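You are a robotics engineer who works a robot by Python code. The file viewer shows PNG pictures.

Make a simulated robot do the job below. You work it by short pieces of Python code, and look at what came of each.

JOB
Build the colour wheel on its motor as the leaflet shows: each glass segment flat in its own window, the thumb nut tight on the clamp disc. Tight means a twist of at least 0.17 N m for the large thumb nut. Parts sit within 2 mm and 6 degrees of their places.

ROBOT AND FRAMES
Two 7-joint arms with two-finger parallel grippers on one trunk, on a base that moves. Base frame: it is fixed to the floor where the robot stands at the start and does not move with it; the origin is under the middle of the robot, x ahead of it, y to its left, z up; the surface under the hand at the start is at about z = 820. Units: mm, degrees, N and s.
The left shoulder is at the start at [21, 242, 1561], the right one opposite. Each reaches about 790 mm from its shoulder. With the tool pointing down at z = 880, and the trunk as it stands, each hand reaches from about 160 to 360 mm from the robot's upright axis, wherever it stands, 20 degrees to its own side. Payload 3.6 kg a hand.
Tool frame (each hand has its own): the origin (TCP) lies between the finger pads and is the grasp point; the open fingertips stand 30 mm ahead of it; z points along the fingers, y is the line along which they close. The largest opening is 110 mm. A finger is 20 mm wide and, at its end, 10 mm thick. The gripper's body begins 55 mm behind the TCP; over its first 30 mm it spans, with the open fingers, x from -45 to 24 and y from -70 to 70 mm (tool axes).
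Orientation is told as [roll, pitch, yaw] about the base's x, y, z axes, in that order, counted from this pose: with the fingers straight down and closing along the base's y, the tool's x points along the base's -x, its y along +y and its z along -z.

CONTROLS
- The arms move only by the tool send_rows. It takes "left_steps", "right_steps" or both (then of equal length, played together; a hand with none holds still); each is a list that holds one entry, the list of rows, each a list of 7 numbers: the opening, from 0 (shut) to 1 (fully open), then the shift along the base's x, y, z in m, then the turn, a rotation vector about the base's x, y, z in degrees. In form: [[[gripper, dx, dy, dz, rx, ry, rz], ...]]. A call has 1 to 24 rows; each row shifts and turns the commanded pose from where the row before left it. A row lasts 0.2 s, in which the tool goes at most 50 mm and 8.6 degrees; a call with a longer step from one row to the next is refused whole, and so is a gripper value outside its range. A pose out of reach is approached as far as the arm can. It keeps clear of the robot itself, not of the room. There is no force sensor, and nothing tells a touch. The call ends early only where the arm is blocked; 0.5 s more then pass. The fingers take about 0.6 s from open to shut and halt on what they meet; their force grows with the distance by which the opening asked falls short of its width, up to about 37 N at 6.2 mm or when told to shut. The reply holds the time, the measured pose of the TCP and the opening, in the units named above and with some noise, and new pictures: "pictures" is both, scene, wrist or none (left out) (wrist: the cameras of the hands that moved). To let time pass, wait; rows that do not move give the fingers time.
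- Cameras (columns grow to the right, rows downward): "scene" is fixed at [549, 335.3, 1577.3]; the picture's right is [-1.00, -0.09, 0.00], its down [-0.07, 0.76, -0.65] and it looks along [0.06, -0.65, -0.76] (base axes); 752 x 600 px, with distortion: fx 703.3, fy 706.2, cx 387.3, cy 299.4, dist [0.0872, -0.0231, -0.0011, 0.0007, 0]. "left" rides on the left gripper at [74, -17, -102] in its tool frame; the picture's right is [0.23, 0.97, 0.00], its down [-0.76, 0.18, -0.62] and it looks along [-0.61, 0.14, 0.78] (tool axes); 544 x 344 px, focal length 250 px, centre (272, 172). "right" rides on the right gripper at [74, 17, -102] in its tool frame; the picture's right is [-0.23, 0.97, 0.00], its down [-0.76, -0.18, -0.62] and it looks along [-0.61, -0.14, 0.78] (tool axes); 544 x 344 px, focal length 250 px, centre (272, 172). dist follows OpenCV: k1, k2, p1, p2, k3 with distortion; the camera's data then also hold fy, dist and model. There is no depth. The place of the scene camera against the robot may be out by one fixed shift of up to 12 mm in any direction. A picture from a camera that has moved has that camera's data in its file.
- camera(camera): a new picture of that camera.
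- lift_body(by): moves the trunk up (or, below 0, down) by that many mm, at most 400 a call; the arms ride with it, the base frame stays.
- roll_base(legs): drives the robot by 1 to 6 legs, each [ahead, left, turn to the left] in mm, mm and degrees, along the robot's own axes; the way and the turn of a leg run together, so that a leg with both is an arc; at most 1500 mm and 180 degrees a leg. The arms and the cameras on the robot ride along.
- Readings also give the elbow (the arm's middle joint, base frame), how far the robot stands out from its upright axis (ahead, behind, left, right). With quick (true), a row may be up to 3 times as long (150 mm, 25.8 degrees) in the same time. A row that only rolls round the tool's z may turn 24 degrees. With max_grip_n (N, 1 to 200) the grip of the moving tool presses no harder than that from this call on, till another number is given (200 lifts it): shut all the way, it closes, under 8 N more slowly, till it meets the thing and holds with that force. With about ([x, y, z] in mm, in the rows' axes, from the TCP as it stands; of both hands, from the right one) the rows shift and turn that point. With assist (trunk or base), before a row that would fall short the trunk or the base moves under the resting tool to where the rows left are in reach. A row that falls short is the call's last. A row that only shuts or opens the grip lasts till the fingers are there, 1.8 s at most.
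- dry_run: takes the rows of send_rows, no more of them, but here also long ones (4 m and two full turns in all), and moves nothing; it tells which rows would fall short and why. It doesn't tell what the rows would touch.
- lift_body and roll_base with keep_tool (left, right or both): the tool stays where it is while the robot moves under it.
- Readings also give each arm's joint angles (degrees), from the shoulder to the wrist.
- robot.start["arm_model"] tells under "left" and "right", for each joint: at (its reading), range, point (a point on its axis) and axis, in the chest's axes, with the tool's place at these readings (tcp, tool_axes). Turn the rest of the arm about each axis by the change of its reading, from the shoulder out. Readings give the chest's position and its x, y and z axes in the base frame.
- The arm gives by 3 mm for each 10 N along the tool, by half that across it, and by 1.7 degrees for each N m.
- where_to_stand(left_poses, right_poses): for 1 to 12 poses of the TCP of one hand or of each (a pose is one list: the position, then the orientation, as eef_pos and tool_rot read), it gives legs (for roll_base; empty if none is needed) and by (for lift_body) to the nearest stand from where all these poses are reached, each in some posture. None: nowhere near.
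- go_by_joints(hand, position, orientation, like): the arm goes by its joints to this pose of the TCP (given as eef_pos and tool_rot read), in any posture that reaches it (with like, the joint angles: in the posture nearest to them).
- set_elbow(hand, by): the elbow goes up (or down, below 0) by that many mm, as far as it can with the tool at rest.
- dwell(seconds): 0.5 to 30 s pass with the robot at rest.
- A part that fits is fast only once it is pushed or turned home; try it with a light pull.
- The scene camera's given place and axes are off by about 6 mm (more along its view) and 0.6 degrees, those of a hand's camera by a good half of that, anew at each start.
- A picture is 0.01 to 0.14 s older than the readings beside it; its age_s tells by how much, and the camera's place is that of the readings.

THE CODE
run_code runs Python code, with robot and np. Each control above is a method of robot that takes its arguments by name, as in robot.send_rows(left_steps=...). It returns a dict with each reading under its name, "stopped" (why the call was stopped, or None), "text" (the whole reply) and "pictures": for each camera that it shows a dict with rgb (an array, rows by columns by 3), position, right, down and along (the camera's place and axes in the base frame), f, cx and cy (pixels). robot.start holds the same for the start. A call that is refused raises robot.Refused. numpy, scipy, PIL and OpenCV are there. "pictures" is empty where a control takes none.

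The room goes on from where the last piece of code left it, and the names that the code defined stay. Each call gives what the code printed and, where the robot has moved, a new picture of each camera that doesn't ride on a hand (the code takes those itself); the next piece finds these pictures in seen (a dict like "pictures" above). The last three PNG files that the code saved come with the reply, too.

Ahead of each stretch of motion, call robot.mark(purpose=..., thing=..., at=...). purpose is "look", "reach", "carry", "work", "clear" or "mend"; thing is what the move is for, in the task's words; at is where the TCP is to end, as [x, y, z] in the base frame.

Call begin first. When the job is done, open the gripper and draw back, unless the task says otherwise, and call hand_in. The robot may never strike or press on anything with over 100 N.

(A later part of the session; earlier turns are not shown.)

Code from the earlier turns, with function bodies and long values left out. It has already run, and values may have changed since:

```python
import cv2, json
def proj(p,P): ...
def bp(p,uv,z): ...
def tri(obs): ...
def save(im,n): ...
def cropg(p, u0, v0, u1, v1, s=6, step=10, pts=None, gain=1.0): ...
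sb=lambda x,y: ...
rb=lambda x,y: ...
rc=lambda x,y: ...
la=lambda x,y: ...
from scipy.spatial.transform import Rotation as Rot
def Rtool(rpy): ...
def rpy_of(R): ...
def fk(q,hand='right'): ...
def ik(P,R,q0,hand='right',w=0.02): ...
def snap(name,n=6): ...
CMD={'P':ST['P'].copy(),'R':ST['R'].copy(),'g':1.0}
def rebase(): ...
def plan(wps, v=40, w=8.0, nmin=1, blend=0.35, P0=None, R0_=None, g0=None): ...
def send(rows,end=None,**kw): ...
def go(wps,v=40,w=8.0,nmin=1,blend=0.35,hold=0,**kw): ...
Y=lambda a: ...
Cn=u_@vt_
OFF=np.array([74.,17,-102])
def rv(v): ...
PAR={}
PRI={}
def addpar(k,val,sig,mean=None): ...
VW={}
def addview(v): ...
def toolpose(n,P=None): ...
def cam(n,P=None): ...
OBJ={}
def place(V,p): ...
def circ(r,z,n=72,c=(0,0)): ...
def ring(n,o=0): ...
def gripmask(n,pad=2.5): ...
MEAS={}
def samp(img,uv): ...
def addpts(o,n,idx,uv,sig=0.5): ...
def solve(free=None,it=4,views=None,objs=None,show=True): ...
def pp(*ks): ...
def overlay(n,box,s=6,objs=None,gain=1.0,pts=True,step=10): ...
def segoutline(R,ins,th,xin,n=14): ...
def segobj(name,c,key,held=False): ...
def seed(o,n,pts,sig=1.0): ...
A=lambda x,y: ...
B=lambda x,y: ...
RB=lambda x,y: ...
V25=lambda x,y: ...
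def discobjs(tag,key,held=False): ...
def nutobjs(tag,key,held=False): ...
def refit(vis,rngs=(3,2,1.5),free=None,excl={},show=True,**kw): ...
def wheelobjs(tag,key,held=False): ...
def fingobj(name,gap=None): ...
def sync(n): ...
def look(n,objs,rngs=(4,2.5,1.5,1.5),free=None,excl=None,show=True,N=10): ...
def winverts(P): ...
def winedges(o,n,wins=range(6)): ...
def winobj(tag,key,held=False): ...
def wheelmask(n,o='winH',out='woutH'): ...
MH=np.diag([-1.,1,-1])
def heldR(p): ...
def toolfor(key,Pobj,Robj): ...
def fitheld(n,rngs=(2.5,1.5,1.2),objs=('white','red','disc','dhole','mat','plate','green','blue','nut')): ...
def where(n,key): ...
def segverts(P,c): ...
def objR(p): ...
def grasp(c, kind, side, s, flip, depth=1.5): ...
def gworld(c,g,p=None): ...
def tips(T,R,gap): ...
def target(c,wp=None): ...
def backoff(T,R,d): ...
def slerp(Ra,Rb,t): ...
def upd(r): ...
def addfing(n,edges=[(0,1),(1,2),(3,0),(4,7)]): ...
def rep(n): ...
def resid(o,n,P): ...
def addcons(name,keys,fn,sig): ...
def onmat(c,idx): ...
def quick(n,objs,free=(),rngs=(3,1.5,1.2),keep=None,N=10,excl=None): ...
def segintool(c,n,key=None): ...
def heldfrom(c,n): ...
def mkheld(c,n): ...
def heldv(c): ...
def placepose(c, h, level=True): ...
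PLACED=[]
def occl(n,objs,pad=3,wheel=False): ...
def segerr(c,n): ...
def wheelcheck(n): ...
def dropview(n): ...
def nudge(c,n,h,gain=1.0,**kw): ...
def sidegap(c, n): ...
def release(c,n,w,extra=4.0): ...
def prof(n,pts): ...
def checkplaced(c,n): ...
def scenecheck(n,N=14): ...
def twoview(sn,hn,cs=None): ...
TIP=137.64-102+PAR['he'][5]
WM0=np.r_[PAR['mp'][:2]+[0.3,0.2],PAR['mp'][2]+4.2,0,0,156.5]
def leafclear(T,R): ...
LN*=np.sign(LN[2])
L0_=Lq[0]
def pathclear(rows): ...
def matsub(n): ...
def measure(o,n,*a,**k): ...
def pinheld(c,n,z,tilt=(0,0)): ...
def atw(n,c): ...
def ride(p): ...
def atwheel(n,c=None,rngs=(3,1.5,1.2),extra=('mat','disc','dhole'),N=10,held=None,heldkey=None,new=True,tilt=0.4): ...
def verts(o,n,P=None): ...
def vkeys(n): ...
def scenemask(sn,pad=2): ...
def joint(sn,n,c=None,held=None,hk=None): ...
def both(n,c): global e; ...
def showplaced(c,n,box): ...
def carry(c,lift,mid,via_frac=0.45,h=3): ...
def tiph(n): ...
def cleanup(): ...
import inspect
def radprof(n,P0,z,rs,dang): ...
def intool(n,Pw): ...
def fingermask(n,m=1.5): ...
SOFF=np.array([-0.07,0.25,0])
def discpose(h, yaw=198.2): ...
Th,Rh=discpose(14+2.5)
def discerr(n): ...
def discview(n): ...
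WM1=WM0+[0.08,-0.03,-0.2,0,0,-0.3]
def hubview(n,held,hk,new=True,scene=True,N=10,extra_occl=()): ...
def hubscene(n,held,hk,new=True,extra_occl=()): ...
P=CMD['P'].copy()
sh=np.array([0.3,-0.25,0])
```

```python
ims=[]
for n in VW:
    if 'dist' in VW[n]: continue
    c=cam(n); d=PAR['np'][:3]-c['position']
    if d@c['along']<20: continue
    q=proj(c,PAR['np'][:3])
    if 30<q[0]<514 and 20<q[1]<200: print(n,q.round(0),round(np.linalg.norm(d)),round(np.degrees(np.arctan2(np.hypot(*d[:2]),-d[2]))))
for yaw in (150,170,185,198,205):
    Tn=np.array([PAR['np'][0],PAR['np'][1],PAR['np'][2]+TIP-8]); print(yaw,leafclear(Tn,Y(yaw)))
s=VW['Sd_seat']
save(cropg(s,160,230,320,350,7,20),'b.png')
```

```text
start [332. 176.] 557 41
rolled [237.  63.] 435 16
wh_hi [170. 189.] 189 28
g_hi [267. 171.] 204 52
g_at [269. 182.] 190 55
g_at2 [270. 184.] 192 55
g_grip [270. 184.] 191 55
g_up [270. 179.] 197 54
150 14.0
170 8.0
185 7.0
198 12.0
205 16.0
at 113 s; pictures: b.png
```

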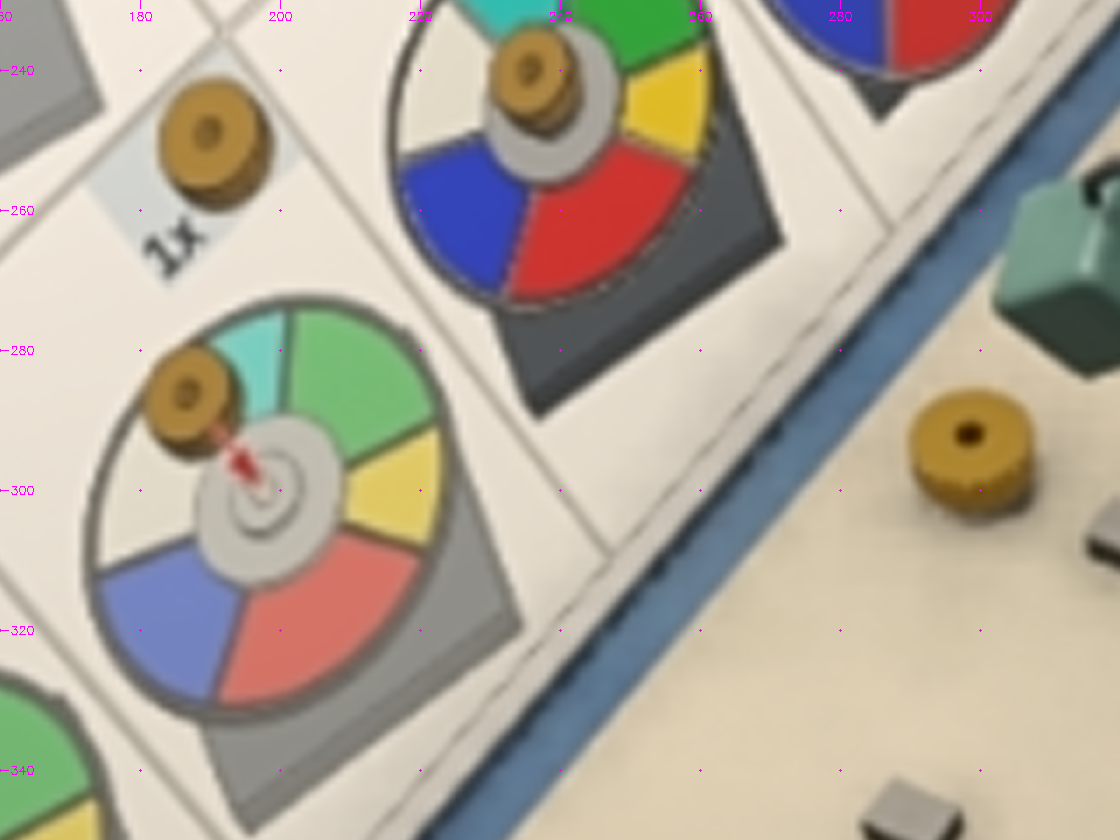

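```python
a=overlay('g_at2',(245,160,295,205),14,objs=['nut','nhole'],gain=1.2,pts=False)
b=cropg(VW['g_at2'],245,160,295,205,14,10,gain=1.4)
c=cropg(VW['wh_hi'],145,165,195,210,14,10,gain=1.2)
d=cropg(VW['g_hi'],242,147,292,192,14,10,gain=1.4)
save(np.vstack([np.hstack([a,b]),np.hstack([c,d])]),'a.png')
print(L0_,LN)
def leafparts(T,R):
    G={'body':[[x,y,z] for x in(-45,24) for y in(-75,75) for z in(-55,-130)],'cam':[[x,y,z] for x in(55,100) for y in(-5,40) for z in(-85,-130)],'wrist':[[x,y,z] for x in(-60,60) for y in(-60,60) for z in(-140,-250)]}
    return {k:(((np.array(v)@R.T+T)-L0_)@LN).min().round(0) for k,v in G.items()}
for yaw in (-23,60,100,120,135,150,170,185,198,205,215,230,245):
    Tn=np.array([PAR['np'][0],PAR['np'][1],PAR['np'][2]+TIP-8]); print(yaw,leafparts(Tn,Y(yaw)))
save(cropg(VW['Sd_seat'],290,220,440,340,7,20),'b.png')
```

```text
[ 709.83368061 -456.11923193  823.        ] [-0.80254564  0.33156322  0.49597008]
-23 {'body': np.float64(46.0), 'cam': np.float64(148.0), 'wrist': np.float64(75.0)}
60 {'body': np.float64(16.0), 'cam': np.float64(102.0), 'wrist': np.float64(69.0)}
100 {'body': np.float64(19.0), 'cam': np.float64(50.0), 'wrist': np.float64(56.0)}
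120 {'body': np.float64(29.0), 'cam': np.float64(29.0), 'wrist': np.float64(55.0)}
135 {'body': np.float64(41.0), 'cam': np.float64(19.0), 'wrist': np.float64(60.0)}
150 {'body': np.float64(56.0), 'cam': np.float64(14.0), 'wrist': np.float64(69.0)}
170 {'body': np.float64(51.0), 'cam': np.float64(8.0), 'wrist': np.float64(66.0)}
185 {'body': np.float64(37.0), 'cam': np.float64(7.0), 'wrist': np.float64(58.0)}
198 {'body': np.float64(28.0), 'cam': np.float64(12.0), 'wrist': np.float64(54.0)}
205 {'body': np.float64(24.0), 'cam': np.float64(16.0), 'wrist': np.float64(54.0)}
215 {'body': np.float64(20.0), 'cam': np.float64(25.0), 'wrist': np.float64(56.0)}
230 {'body': np.float64(17.0), 'cam': np.float64(41.0), 'wrist': np.float64(62.0)}
245 {'body': np.float64(20.0), 'cam': np.float64(62.0), 'wrist': np.float64(73.0)}
at 113 s; pictures: a.png, b.png
```

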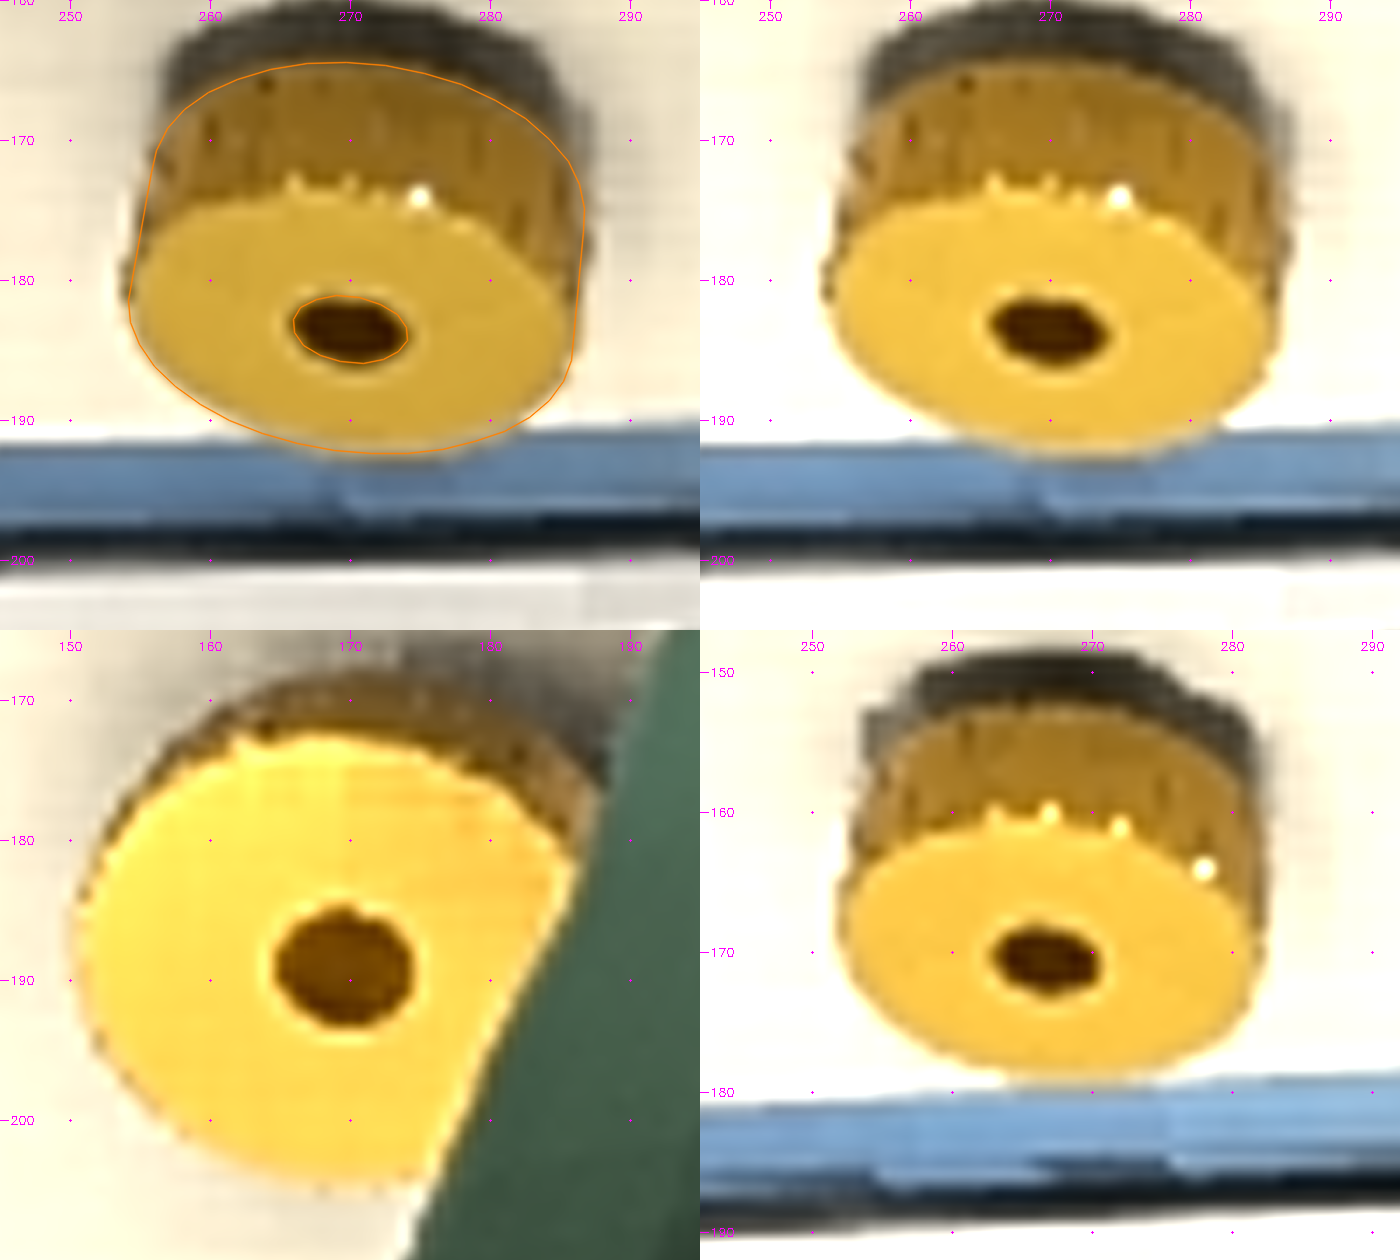

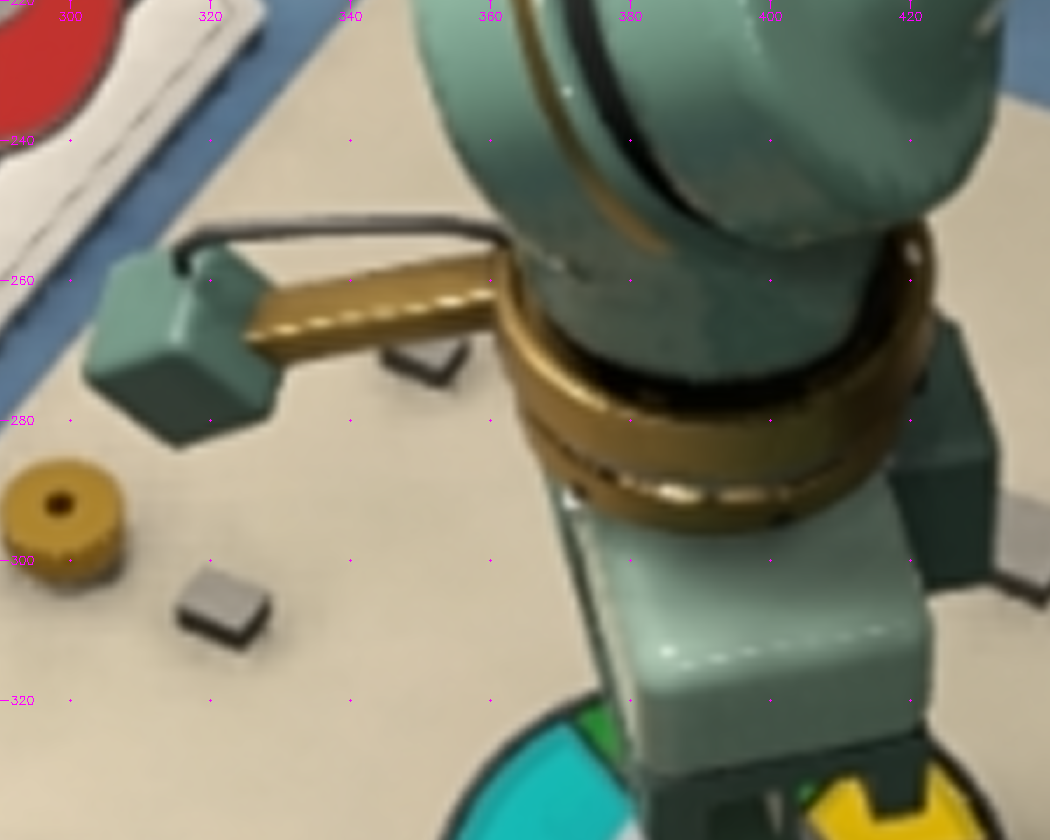

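```python
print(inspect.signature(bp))
c=cam('Sd_seat')
blk=np.array([bp(c,q,832.5) for q in [(320,301.5),(328.3,304.5),(324.5,310),(315.5,307)]]); print(blk.round(1))
Rn_=Y(198.2); Tn=np.array([PAR['np'][0],PAR['np'][1],PAR['np'][2]+TIP-10])
print(((blk-Tn)@Rn_).round(1))
# camera housing model check
T,R=toolpose('d_seat')
Ccam=Cn; 
H=np.array([OFF+Ccam@[x,y,z] for x in(-14,14) for y in(-14,14) for z in(0,-26)])
im=cropg(VW['Sd_seat'],290,240,350,300,14,10); uv=(proj(c,H@R.T+T)-[290,240])*14
for i in range(8):
    for j in range(i):
        if bin(i^j).count('1')==1: cv2.line(im,tuple(uv[i].round().astype(int).tolist()),tuple(uv[j].round().astype(int).tolist()),(255,0,0),1)
save(im,'a.png')
print('housing to leaflet',(((H@Rn_.T+Tn)-L0_)@LN).min().round(1))
# leaflet plane check: its bottom edge and a line 150 mm up its face
u=np.cross(LN,[0,0,1]); u/=np.linalg.norm(u); w=np.cross(u,LN); w*=np.sign(w[2])
im=cropg(VW['Sd_seat'],0,20,400,460,2,50)
for hh in (0,100,200,297):
    uv=(proj(c,np.array([L0_+u*s+w*hh for s in np.linspace(-500,500,41)]))-[0,20])*2
    cv2.polylines(im,[uv.round().astype(np.int32)],False,(255,0,0),1)
save(im,'b.png')
```

```text
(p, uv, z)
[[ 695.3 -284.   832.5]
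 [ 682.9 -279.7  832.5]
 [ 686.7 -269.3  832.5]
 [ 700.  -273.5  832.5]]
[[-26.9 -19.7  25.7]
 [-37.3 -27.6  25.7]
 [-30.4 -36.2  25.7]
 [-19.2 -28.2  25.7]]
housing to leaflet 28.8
at 113 s; pictures: a.png, b.png
```

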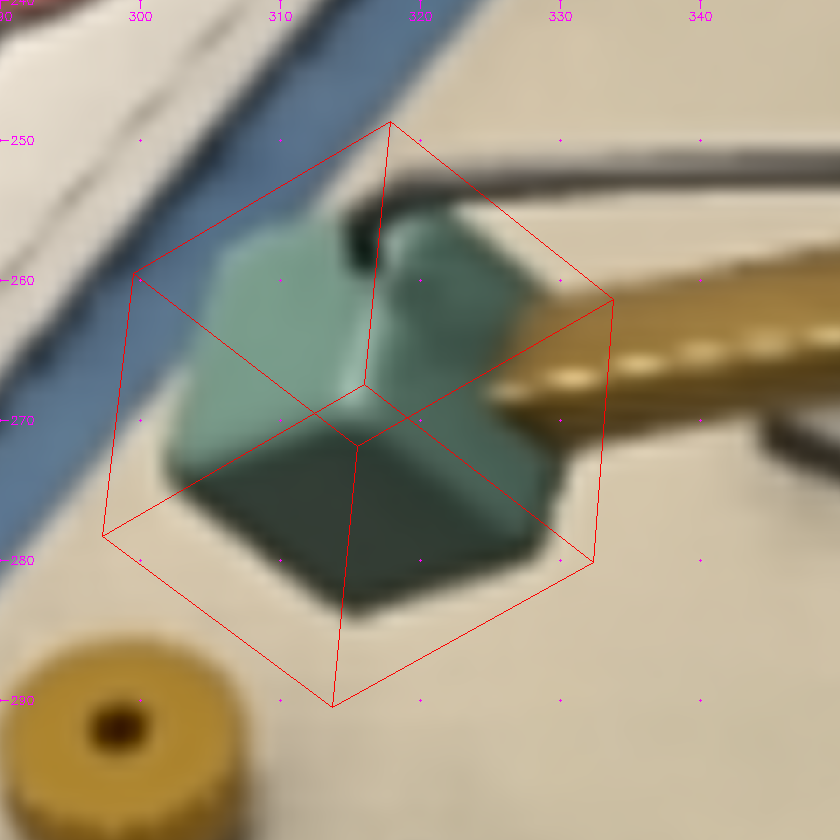

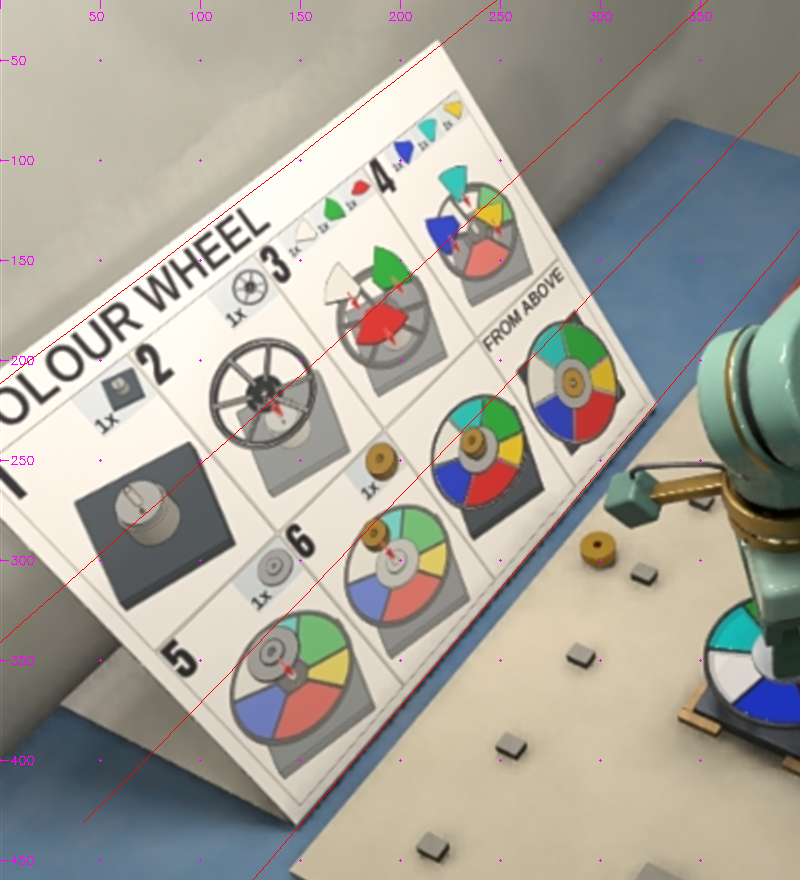

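```python
cleanup()
for k in [k for k in MEAS if k[0] in('discH','dholeH')]: del MEAS[k]
P=CMD['P'].copy(); g=36/110
rows0=[[g,0,0,0.001,0,0,0],[g,0,0,0.001,0,0,0]]
P1=P+[0,0,2]
rowsA,endA=plan([(P1+[0,0,21],Rn_,None,12),(np.r_[P1[:2]*0.25+Tn[:2]*0.75,915],Rn_,None),(Tn+[0,0,26],Rn_,None,28),(Tn+[0,0,12],Rn_,None,12),(Tn+[0,0,2.5],Rn_,None,6)],v=36,P0=P1,g0=g)
rows=rows0+rowsA
pathclear(rows); t=robot.dry_run(right_steps=[rows])['text']; print(t)
Pp=P.copy()
for w in rows:
    Pp=Pp+np.array(w[1:4])*1000; print(Pp.round(1),round(np.hypot(*(Pp[:2]-PAR['mp'][:2])),1),round(np.hypot(*(Pp[:2]-Tn[:2])),1),round(Pp[2]-TIP,1))
```

```text
leaflet 12.0 tip z [870, 871, 876, 887, 891, 889, 888, 886, 876, 861, 848, 839, 833, 831]
every row is in reach
[ 585.9 -188.3  900.1] 2.2 176.4 869.2
[ 585.9 -188.3  901.1] 2.2 176.4 870.2
[ 585.9 -188.3  906.1] 2.2 176.4 875.2
[ 586.1 -188.4  917. ] 2.3 176.2 886.2
[ 601.3 -199.8  921.1] 20.3 157.2 890.2
[ 627.7 -219.7  919.3] 53.3 124.1 888.4
[ 654.2 -239.6  917.5] 86.3 91.0 886.6
[ 681.2 -259.9  915.5] 120.1 57.2 884.6
[ 702.  -275.5  906. ] 146.2 31.2 875.1
[ 718.9 -288.2  891.2] 167.3 10.1 860.3
[ 726.9 -294.3  878.4] 177.4 0.0 847.5
[ 727.  -294.3  869. ] 177.4 0.0 838.1
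[ 727.  -294.3  863.2] 177.4 0.0 832.3
[ 727.  -294.3  860.7] 177.4 0.0 829.8
at 113 s; pictures: scene
```

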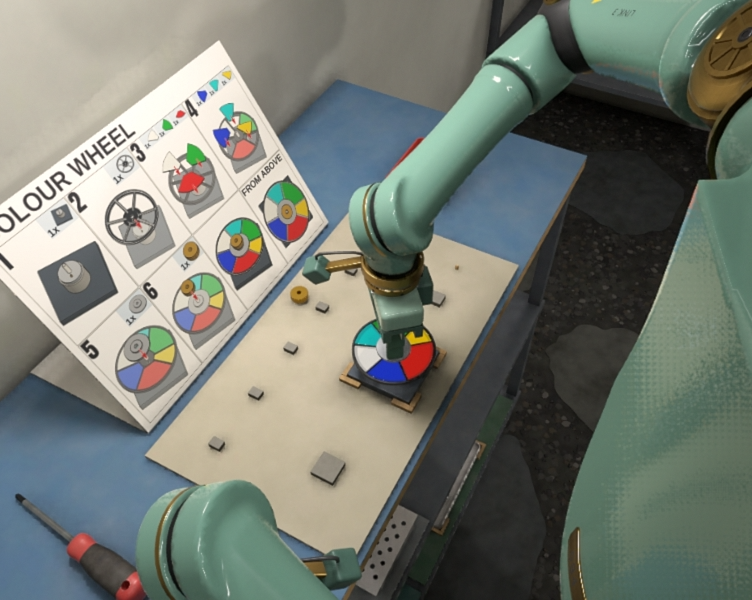

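```python
robot.mark(purpose='clear',thing='clamp disc',at=[float(x) for x in P1])
r=send(rows0+[[g,0,0,0,0,0,0]],(P1,CMD['R'],g))
addpar('dm',[*(WM1[:3]+SOFF+[0,0,6.3]),0,0,0],[.6,.6,1,1,1,1e-3]); discobjs('P','dm')
hubview('d_rel',['discP'],['dm']); print(PAR['dm']-np.r_[PAR['wm'][:3],0,0,0])
save(overlay('d_rel',(215,85,330,180),9,objs=['discP','shaftM'],gain=1.2,pts=False),'a.png')
ok=abs(PAR['dm'][2]-PAR['wm'][2]-6.3)<1.5
if ok:
    robot.mark(purpose='reach',thing='thumb nut',at=[float(x) for x in Tn])
    r=send(rowsA,endA)
    quick('n_hi',['mat','nut','nhole'])
    print(intool('n_hi',PAR['np']))
    save(overlay('n_hi',(215,85,330,180),9,objs=['nut','nhole'],gain=1.2,pts=True),'b.png')
    s=scenecheck('S9'); save(cropg(VW['S9'],340,300,460,400,8,20),'c.png')
```

```text
t 113.9 P [ 588.1 -188.4  903.5] rpy [   0.3   -0.5 -162.1] gap 36.3 q [  41.1   66.6  -72.5  118.2   82.5  -86.9 -119.3] stopped None
  err [ 2.17 -0.14  2.42] [-0.44  0.38 -0.3 ] rows 3
d_rel {'discP': (63, 0.16), 'woutM': (183, 0.09), 'whiteM': (103, 0.07), 'greenM': (56, 0.05), 'redM': (38, 0.04), 'blueM': (77, 0.04), 'cyanM': (98, 0.05), 'yellowM': (19, 0.08)}
v_d_rel [-0.    0.01 -0.   -0.19 -0.05 -0.2 ] +- [0.06 0.06 0.06 0.15 0.15 0.18]
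dm [ 584.76 -188.87  873.14   -1.39    0.97    0.  ] +- [0.3  0.17 0.58 0.48 0.51 0.  ]
  true-cmd [1.71 0.44 1.46] [-0.33  0.37 -0.27] wheel [-0.01  0.   -0.    0.04 -0.09 -0.03]
[ 0.39631772  0.2564539   7.07297472 -1.38592561  0.97431658  0.        ]
t 116.8 P [ 727.5 -292.9  863. ] rpy [ 1.000e-01 -2.000e-01 -1.621e+02] gap 36.3 q [  48.7   52.5  -67.4   71.4   92.4  -81.3 -157.4] stopped None
  err [0.54 1.37 2.33] [-0.16  0.16 -0.3 ] rows 12
n_hi {'mat@n_hi': (231, 0.06), 'nut': (77, 0.09)}
v_n_hi [ 0.09  0.04  0.1  -0.38 -0.35 -0.56] +- [0.05 0.05 0.03 0.08 0.06 0.17]
  true-cmd [-0.08  1.66  1.3 ] in tool [ 0.42 -1.61 -1.3 ] [-0.2   0.27 -0.35]
[-0.29  1.56 24.69]
at 117 s; pictures: scene, a.png, b.png, c.png
```

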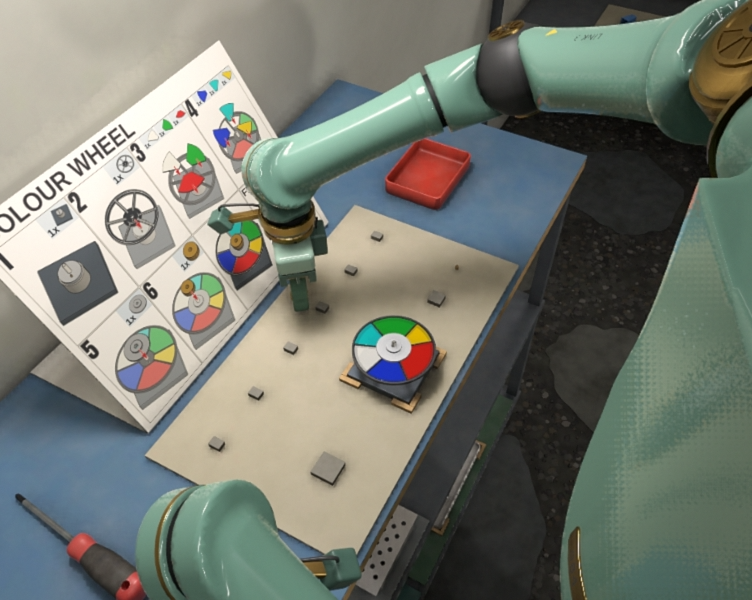

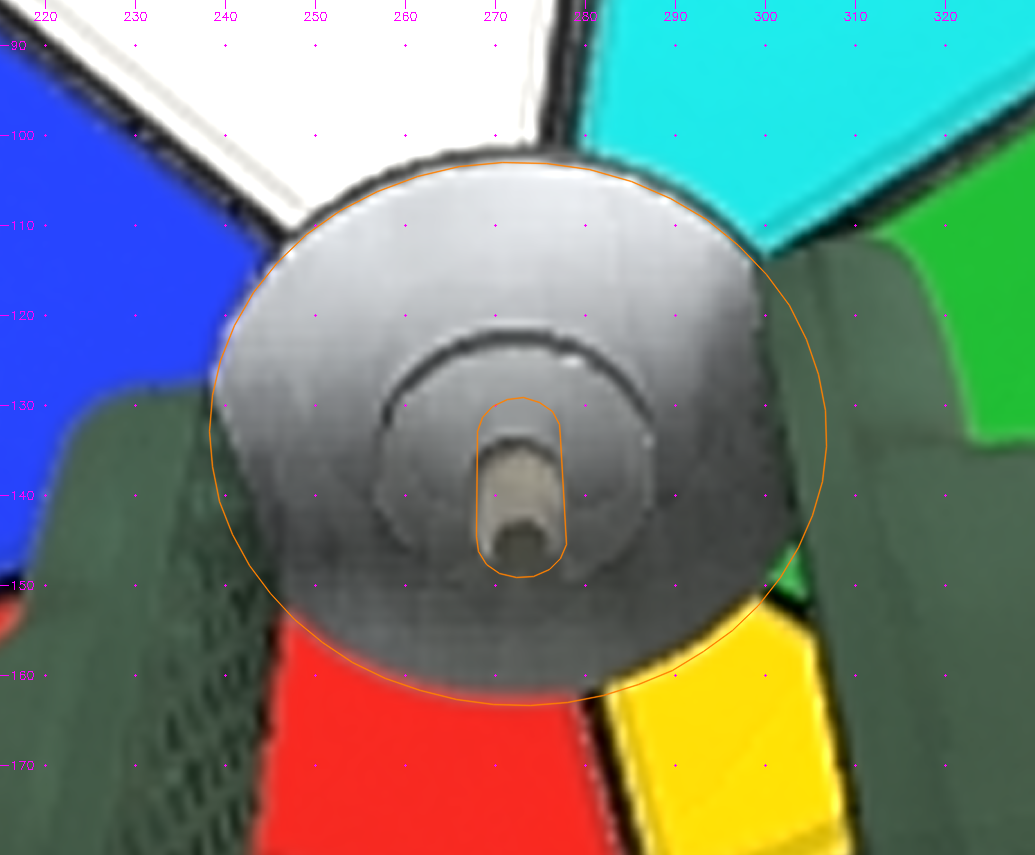

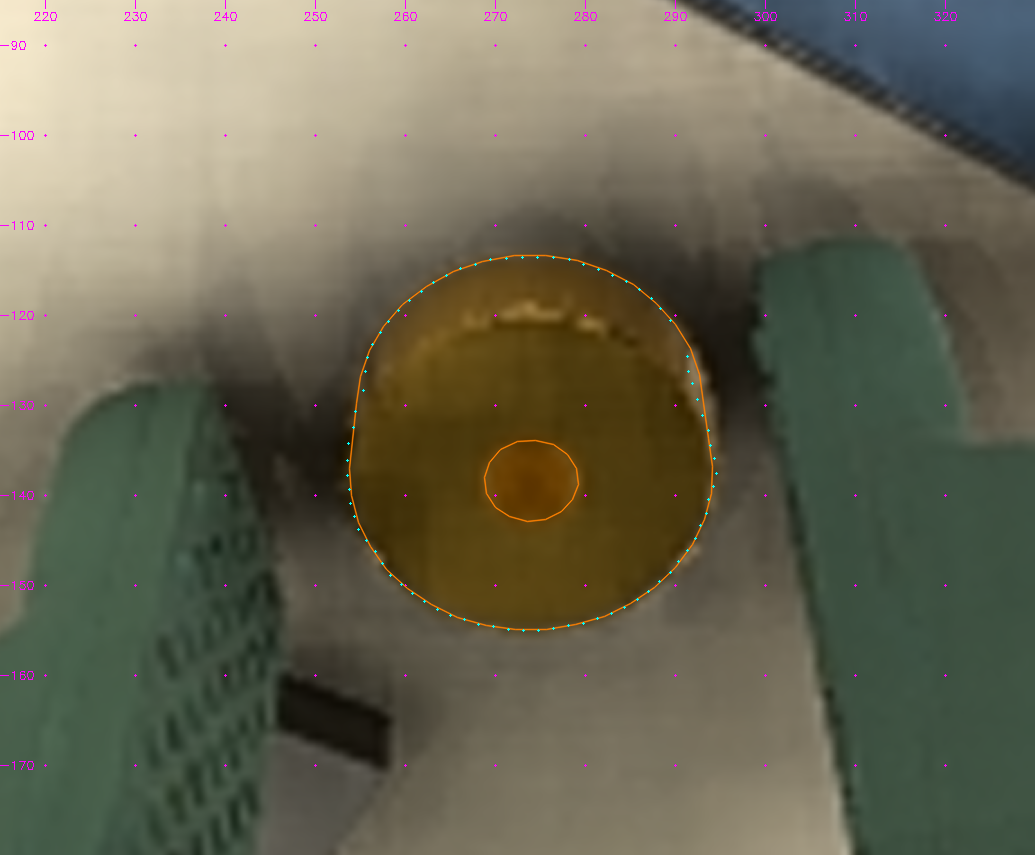

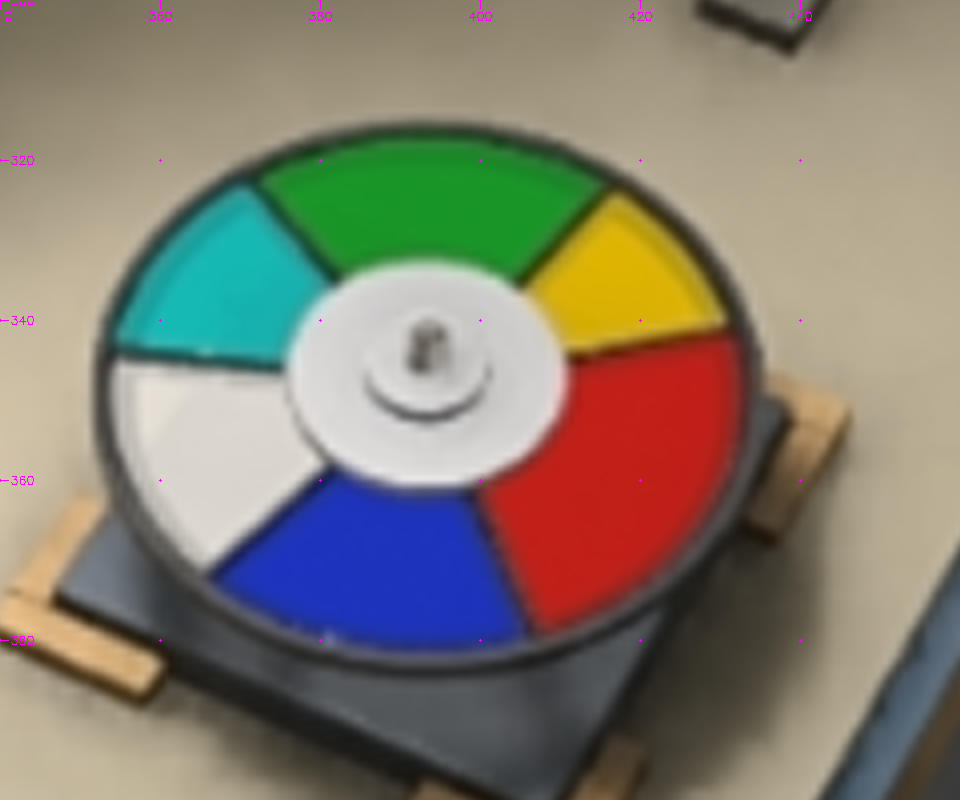

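```python
VW['S9']['hv']='n_hi'
OBJ['discP']['chan']=[.33,.33,.33]
for p in PLACED: MEAS.pop((p+'M','S9'),None)
PAR['dm'][:]=[*(WM1[:3]+SOFF+[0,0,6.5]),0,0,0]; PRI['dm'][0][:]=PAR['dm']; PRI['dm'][1][:]=[.3,.3,1,1,1,1e-3]
OBJ['discP']['chan']=[-.3,0,1]
for rng in (1.5,1.2):
    k1=occl('S9',['discP'],2)
    measure('discP','S9',rng,sig=0.25); measure('woutM','S9',rng,sig=0.5)
    for p in PLACED: measure(p+'M','S9',rng,keep=k1,sig=0.25)
    solve(it=3,free=['dm','wm','v_d_rel']+['d_'+p for p in PLACED]+['bm_'+p for p in PLACED],views=['S9','d_rel'],show=False)
rep('S9'); pp('dm'); print((PAR['dm'][:3]-PAR['wm'][:3]).round(2),(PAR['wm']-WM1).round(2),{p:PAR['d_'+p].round(2).tolist() for p in PLACED})
save(overlay('S9',(365,320,425,372),16,objs=['discP','shaftM'],gain=1.0,pts=True),'a.png')
g=CMD['g']
for rows_ in ([[g,0,0,0,0,0,-24]],[[g,0,0,0,0,0,-23.5]],[[g,0,0,-0.0001,0,0,-23]],[[g,0.0003,0.0002,-0.0001,0,0,-23]],[[g,0,0,0,0.2,0,-23]]):
    try: print(rows_,robot.dry_run(right_steps=[rows_])['text'])
    except Exception as ex: print(rows_,'REFUSED',ex)
```

```text
S9 {'discP': (48, 0.19), 'woutM': (97, 0.12), 'whiteM': (17, 0.08), 'greenM': (44, 0.08), 'redM': (50, 0.03), 'blueM': (35, 0.08), 'cyanM': (33, 0.14), 'yellowM': (32, 0.04)}
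dm [ 584.37 -188.73  872.68   -1.11    0.94    0.  ] +- [0.07 0.11 0.17 0.31 0.24 0.  ]
[0.16 0.21 6.74] [-0.16  0.18 -0.14  0.06 -0.03 -0.04] {'white': [0.03, 0.15, 0.26], 'green': [-0.48, -0.21, 0.28], 'red': [-0.45, -0.35, 0.08], 'blue': [-0.13, -0.0, 0.34], 'cyan': [0.28, 0.16, -0.5], 'yellow': [-0.54, 0.05, -0.23]}
[[0.32727272727272727, 0, 0, 0, 0, 0, -24]] every row is in reach
[[0.32727272727272727, 0, 0, 0, 0, 0, -23.5]] every row is in reach
[[0.32727272727272727, 0, 0, -0.0001, 0, 0, -23]] every row is in reach
[[0.32727272727272727, 0.0003, 0.0002, -0.0001, 0, 0, -23]] every row is in reach
[[0.32727272727272727, 0, 0, 0, 0.2, 0, -23]] every row is in reach
at 117 s; pictures: scene, a.png
```

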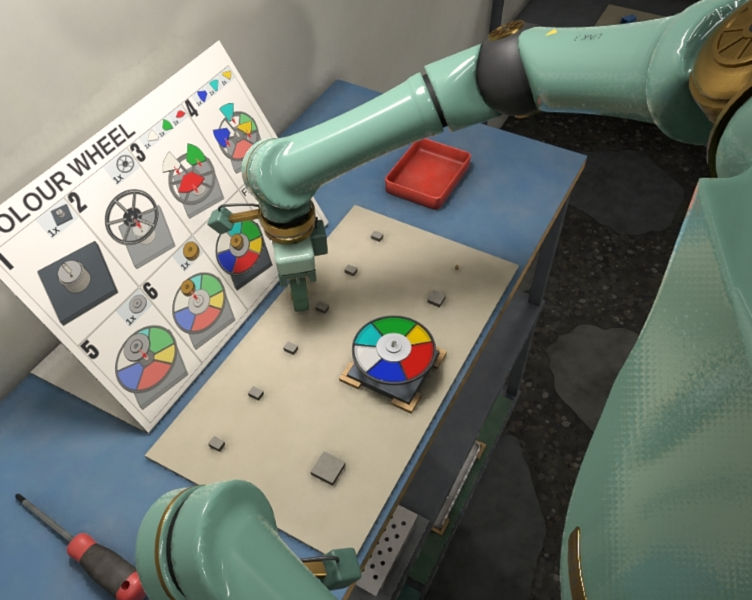

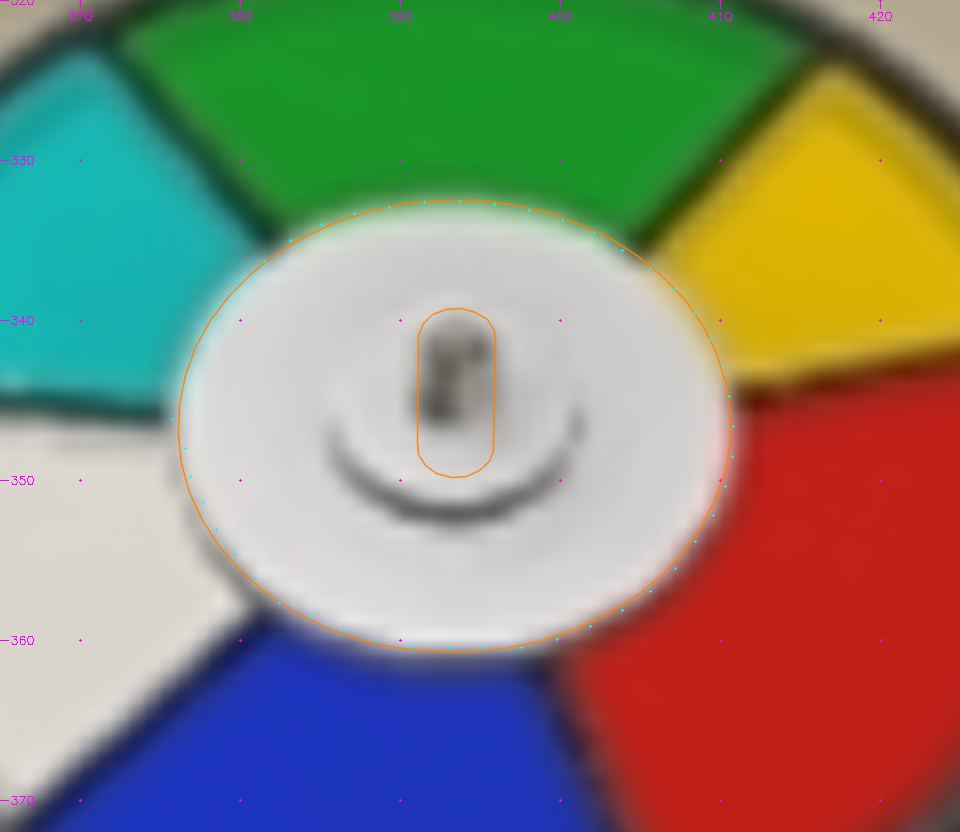

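```python
cleanup(); MEAS.pop(('discP','S9'),None); MEAS.pop(('discP','d_rel'),None)
Tt,Rt_=toolpose('n_hi')
d=Rt_@np.array([-0.2,1.2,3.3])
g=0.12
rows=[[CMD['g'],*(d*0.6/1000),0,0,0],[CMD['g'],*(d*0.4/1000),0,0,0]]+[[g,0,0,0,0,0,0]]*5
rows=[[float(x) for x in w] for w in rows]
r=send(rows,(CMD['P']+d,CMD['R'],g),max_grip_n=16)
addpar('h_nut',[0,0,-21.4,0,0,0],[2,2,1.5,1,1,1e-3]); nutobjs('H','h_nut',True)
quick('n_grip',['mat','nutH'],free=['h_nut'])
print(intool('n_grip',PAR['np']))
save(overlay('n_grip',(225,95,320,180),11,objs=['nutH','nholeH'],gain=1.8,pts=True),'a.png')
```

```text
t 119.1 P [ 727.2 -295.   858.3] rpy [   0.    -0.3 -162.1] gap 23.5 q [  48.4   52.   -67.3   70.2   92.2  -80.7 -158.3] stopped None
  err [0.08 0.49 0.92] [-0.09  0.29 -0.3 ] rows 7
n_grip {'mat@n_grip': (227, 0.04), 'nutH': (38, 0.06)}
v_n_grip [ 0.03  0.02  0.   -0.04  0.02  0.48] +- [0.05 0.06 0.03 0.23 0.51 0.33]
h_nut [  0.44   0.05 -20.2   -0.06   0.     0.  ] +- [0.19 0.13 0.4  0.92 0.9  0.  ]
  true-cmd [-0.15  0.79  0.46] in tool [ 0.1  -0.79 -0.46] [-0.18  0.19 -0.4 ]
[ 0.2  -0.45 20.54]
at 119 s; pictures: scene, a.png
```

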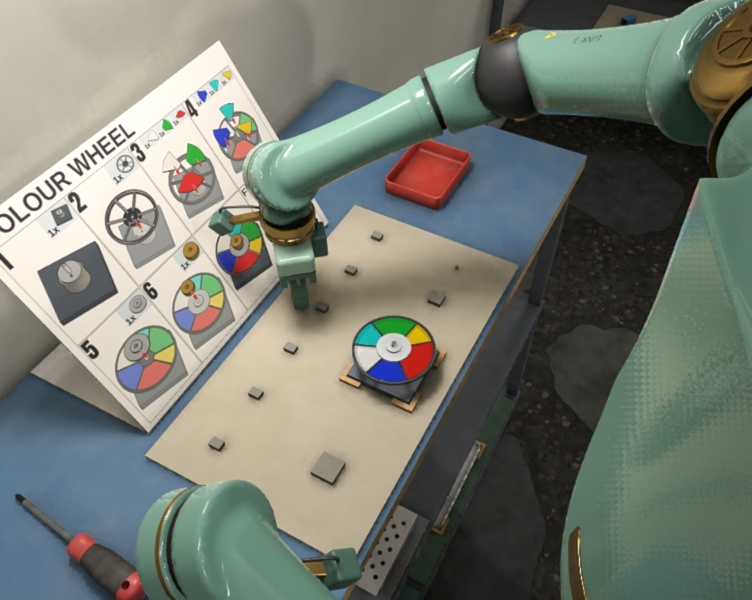

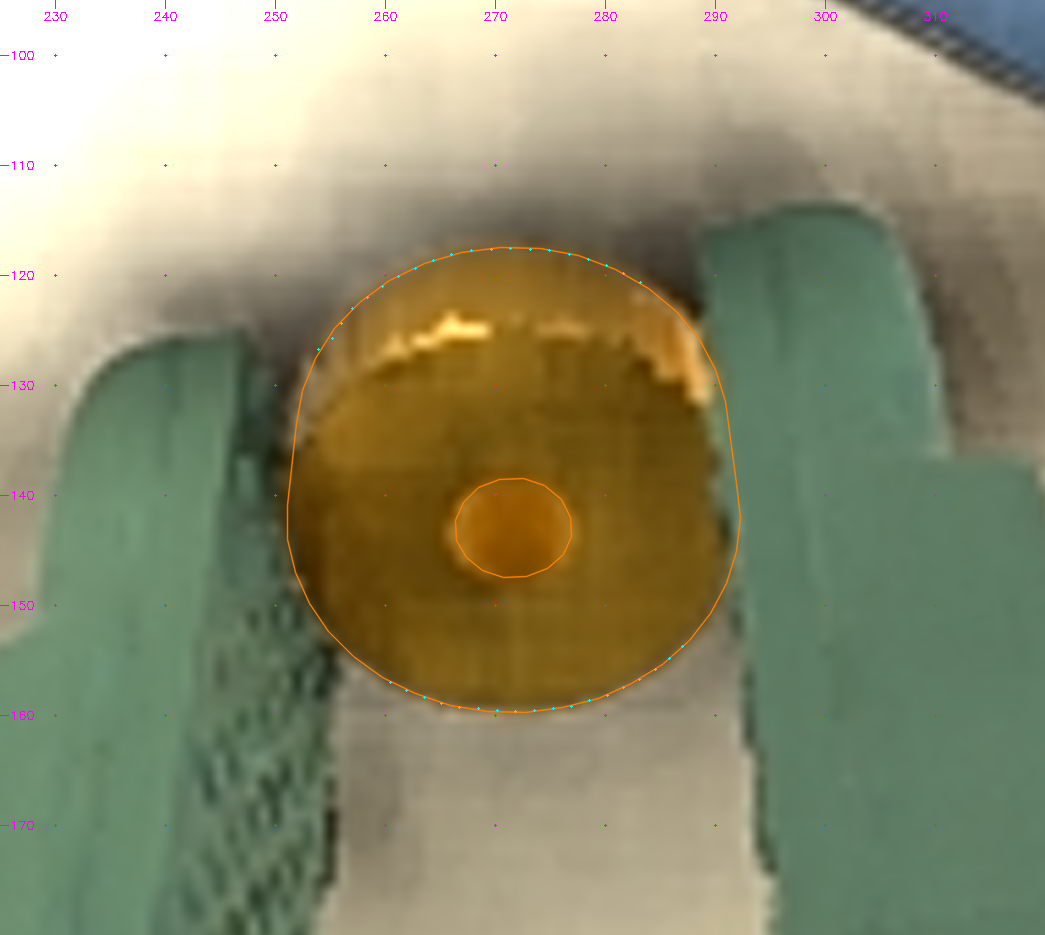

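```python
am=robot.start['arm_model']['right']
try: print([j['range'] for j in am['joints']])
except Exception as ex: print(am)
PRI['h_nut'][0][:]=[0.3,0,-20.45,0,0,0]; PRI['h_nut'][1][:]=[1,.15,.25,.4,.3,1e-3]
solve(it=3,free=['h_nut'],views=['n_grip'],objs=['nutH'],show=False); pp('h_nut')
PRI['h_nut'][0][:]=PAR['h_nut']; PRI['h_nut'][1][:]=[.3,.15,.25,.6,.4,1e-3]
MEAS.pop(('nutH','n_grip'))
sync('n_grip')
NH=12.8
def nutpose(h,yaw):
    R=Y(yaw); X=MH@PAR['h_nut'][:3]+[0,0,NH]
    return WM1[:3]+SOFF+[0,0,h]-R@X,R
YAW0=244
Th,Rh=nutpose(14+2.5,YAW0); print(Th)
P=CMD['P'].copy()
rows,end=plan([(P+[0,0,16],Y(198.2),None,10),(np.r_[P[:2]*0.7+Th[:2]*0.3,921],Y(208),None),(Th+[0,0,11],Y(243),None),(Th,Rh,None,5)],v=32,w=8.2)
pathclear(rows); t=robot.dry_run(right_steps=[rows])['text']; print(t)
Pp=P.copy()
for w in rows:
    Pp=Pp+np.array(w[1:4])*1000; print(Pp.round(1),round(np.hypot(*(Pp[:2]-PAR['mp'][:2])),1),round(Pp[2]-33.2,1),round(w[6],1))
for tot in (300,320,330,340):
    print(tot,robot.dry_run(right_steps=[rows+[[g,0,0,0,0,0,-tot/2]]*2])['text'])
```

```text
{'at': [46.43, 51.91, -65.6, 83.02, 92.33, -90.3, 55.14], 'range': [[-66.0, 170.0], [-23.0, 147.0], [-147.0, 147.0], [2.0, 144.0], [-164.0, 164.0], [-164.0, 164.0], [-172.0, 172.0]], 'point': [[19.4, -173.4, 0.3], [19.4, -241.4, 0.3], [61.3, -315.1, -39.5], [182.4, -470.6, -138.0], [271.0, -452.8, -172.1], [438.0, -362.3, -220.1], [438.1, -362.4, -275.1]], 'axis': [[0.0, -1.0, 0.0002], [-0.689, -0.0001, -0.7247], [0.4471, -0.7871, -0.4249], [0.3919, -0.2547, 0.8841], [0.8524, 0.462, -0.2448], [0.712, -0.495, -0.498], [0.0023, -0.0011, -1.0]], 'slides': [False, False, False, False, False, False, False], 'tcp': [438.4, -362.5, -410.1], 'tool_axes': [[-1.0, -0.0006, -0.0023], [-0.0006, 1.0, -0.0011], [0.0023,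 -0.0011, -1.0]]}
h_nut [ 5.100e-01  2.000e-02 -2.034e+01 -1.000e-02 -4.000e-02  0.000e+00] +- [0.12 0.08 0.19 0.39 0.29 0.  ]
  sync n_grip true-cmd [-0.15  0.79  0.46] [-0.18  0.19 -0.4 ]
[ 584.50850714 -188.40608747  915.71257046]
leaflet 13.0 tip z [832, 842, 859, 879, 891, 893, 894, 895, 896, 893, 888, 886]
every row is in reach
[ 727.  -294.7  862.2] 177.6 829.0 0.1
[ 726.1 -294.   872.2] 176.5 839.0 0.4
[ 713.3 -284.5  888.9] 160.6 855.7 3.0
[ 695.  -270.9  909.1] 137.8 875.9 4.2
[ 675.2 -256.   921.3] 113.0 888.1 5.7
[ 653.6 -240.   922.8] 86.1 889.6 7.5
[ 631.5 -223.4  924. ] 58.5 890.8 7.8
[ 609.3 -206.9  925.3] 30.8 892.1 7.8
[ 589.  -191.8  926. ] 5.6 892.8 7.2
[ 584.5 -188.4  922.5] 1.0 889.3 1.9
[ 584.5 -188.4  917.9] 1.0 884.7 0.4
[ 584.5 -188.4  915.7] 1.0 882.5 0.2
300 every row is in reach
320 every row is in reach
330 every row is in reach
340 every row is in reach
at 119 s; pictures: scene
```

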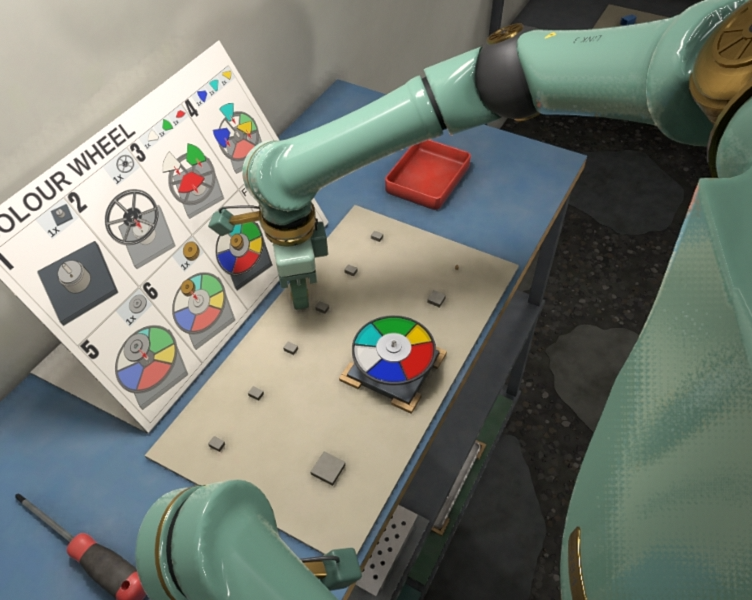

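```python
YAW0=240
Th,Rh=nutpose(14+2.5,YAW0)
P=CMD['P'].copy()
rows,end=plan([(P+[0,0,16],Y(198.2),None,10),(np.r_[P[:2]*0.7+Th[:2]*0.3,921],Y(207),None),(Th+[0,0,11],Y(239.5),None),(Th,Rh,None,5)],v=32,w=8.2)
robot.mark(purpose='carry',thing='thumb nut',at=[float(x) for x in nutpose(12,YAW0)[0]])
r=send(rows,end)
def nuterr(n):
    Pd,Ro=where(n,'h_nut'); ax=Ro[:,2]; bot=Pd-ax*NH
    Rw=objR(PAR['wm']); c0=PAR['wm'][:3]+SOFF
    h=(Rw.T@(bot-c0))[2]; off=bot-(c0+Rw[:,2]*h)
    print('  nut bottom off axis',off.round(2),'height over wheel',round(h,2),'tilt',np.degrees(ax[:2]).round(2))
    return off,h
OBJ['discP']=dict(keys=['wm'],fn=lambda P:place(np.vstack([circ(22,0,36),circ(22,3.3,36)]),P['wm']))
hubview('n_over',['nutH'],['h_nut'],extra_occl=['discP']); nuterr('n_over')
save(overlay('n_over',(190,50,360,200),6,objs=['nutH','nholeH','woutM','discP']+[p+'M' for p in PLACED],gain=1.2,pts=True),'a.png')
hubscene('n_over',['nutH'],['h_nut'],extra_occl=['discP']); off,h=nuterr('n_over')
save(overlay('Sn_over',(360,305,430,375),14,objs=['nutH','shaftM'],gain=1.2,pts=True),'b.png')
```

```text
t 121.8 P [ 584.7 -188.8  917.5] rpy [ 0.000e+00  1.000e-01 -1.201e+02] gap 23.5 q [  41.7   68.3  -72.   120.7   83.7  -87.3 -160.6] stopped None
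  err [ 0.16 -0.38  1.79] [ 0.09 -0.05 -0.1 ] rows 12
n_over {'nutH': (22, 0.13), 'woutM': (159, 0.08), 'whiteM': (96, 0.05), 'greenM': (47, 0.04), 'redM': (61, 0.05), 'blueM': (102, 0.04), 'cyanM': (76, 0.04), 'yellowM': (17, 0.06)}
v_n_over [ 0.01 -0.    0.    0.52  0.7  -0.19] +- [0.06 0.06 0.06 0.16 0.17 0.18]
h_nut [ 4.000e-01  1.000e-02 -2.031e+01  3.000e-02 -5.000e-02  0.000e+00] +- [0.12 0.09 0.22 0.58 0.39 0.  ]
  true-cmd [-0.03  0.96  1.04] [-0.03 -0.05 -0.17] wheel [-0.04 -0.05  0.01 -0.02 -0.01 -0.12]
  nut bottom off axis [ 0.08  1.07 -0.  ] height over wheel 17.55 tilt [-0.05  0.09]
Sn_over {'nutH': (7, 0.04), 'whiteM': (17, 0.08), 'redM': (49, 0.03), 'blueM': (34, 0.11), 'cyanM': (24, 0.04), 'yellowM': (14, 0.06), 'woutM': (44, 0.12)}
v_n_over [ 0.03  0.    0.05  0.4   0.87 -0.36] +- [0.06 0.06 0.06 0.09 0.11 0.15]
h_nut [ 4.00e-01  1.00e-02 -2.03e+01  3.00e-02 -4.00e-02  0.00e+00] +- [0.11 0.09 0.21 0.57 0.39 0.  ]
  wheel [-0.15  0.12 -0.14  0.05  0.05 -0.11] {'white': [-0.13, 0.3, 0.27], 'green': [-0.36, -0.14, 0.15], 'red': [-0.36, -0.29, -0.2], 'blue': [-0.05, 0.03, 0.31], 'cyan': [0.05, 0.06, -0.48], 'yellow': [-0.58, -0.01, -0.02]}
  nut bottom off axis [0.05 1.1  0.  ] height over wheel 17.56 tilt [-0.04  0.05]
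at 122 s; pictures: scene, a.png, b.png
```

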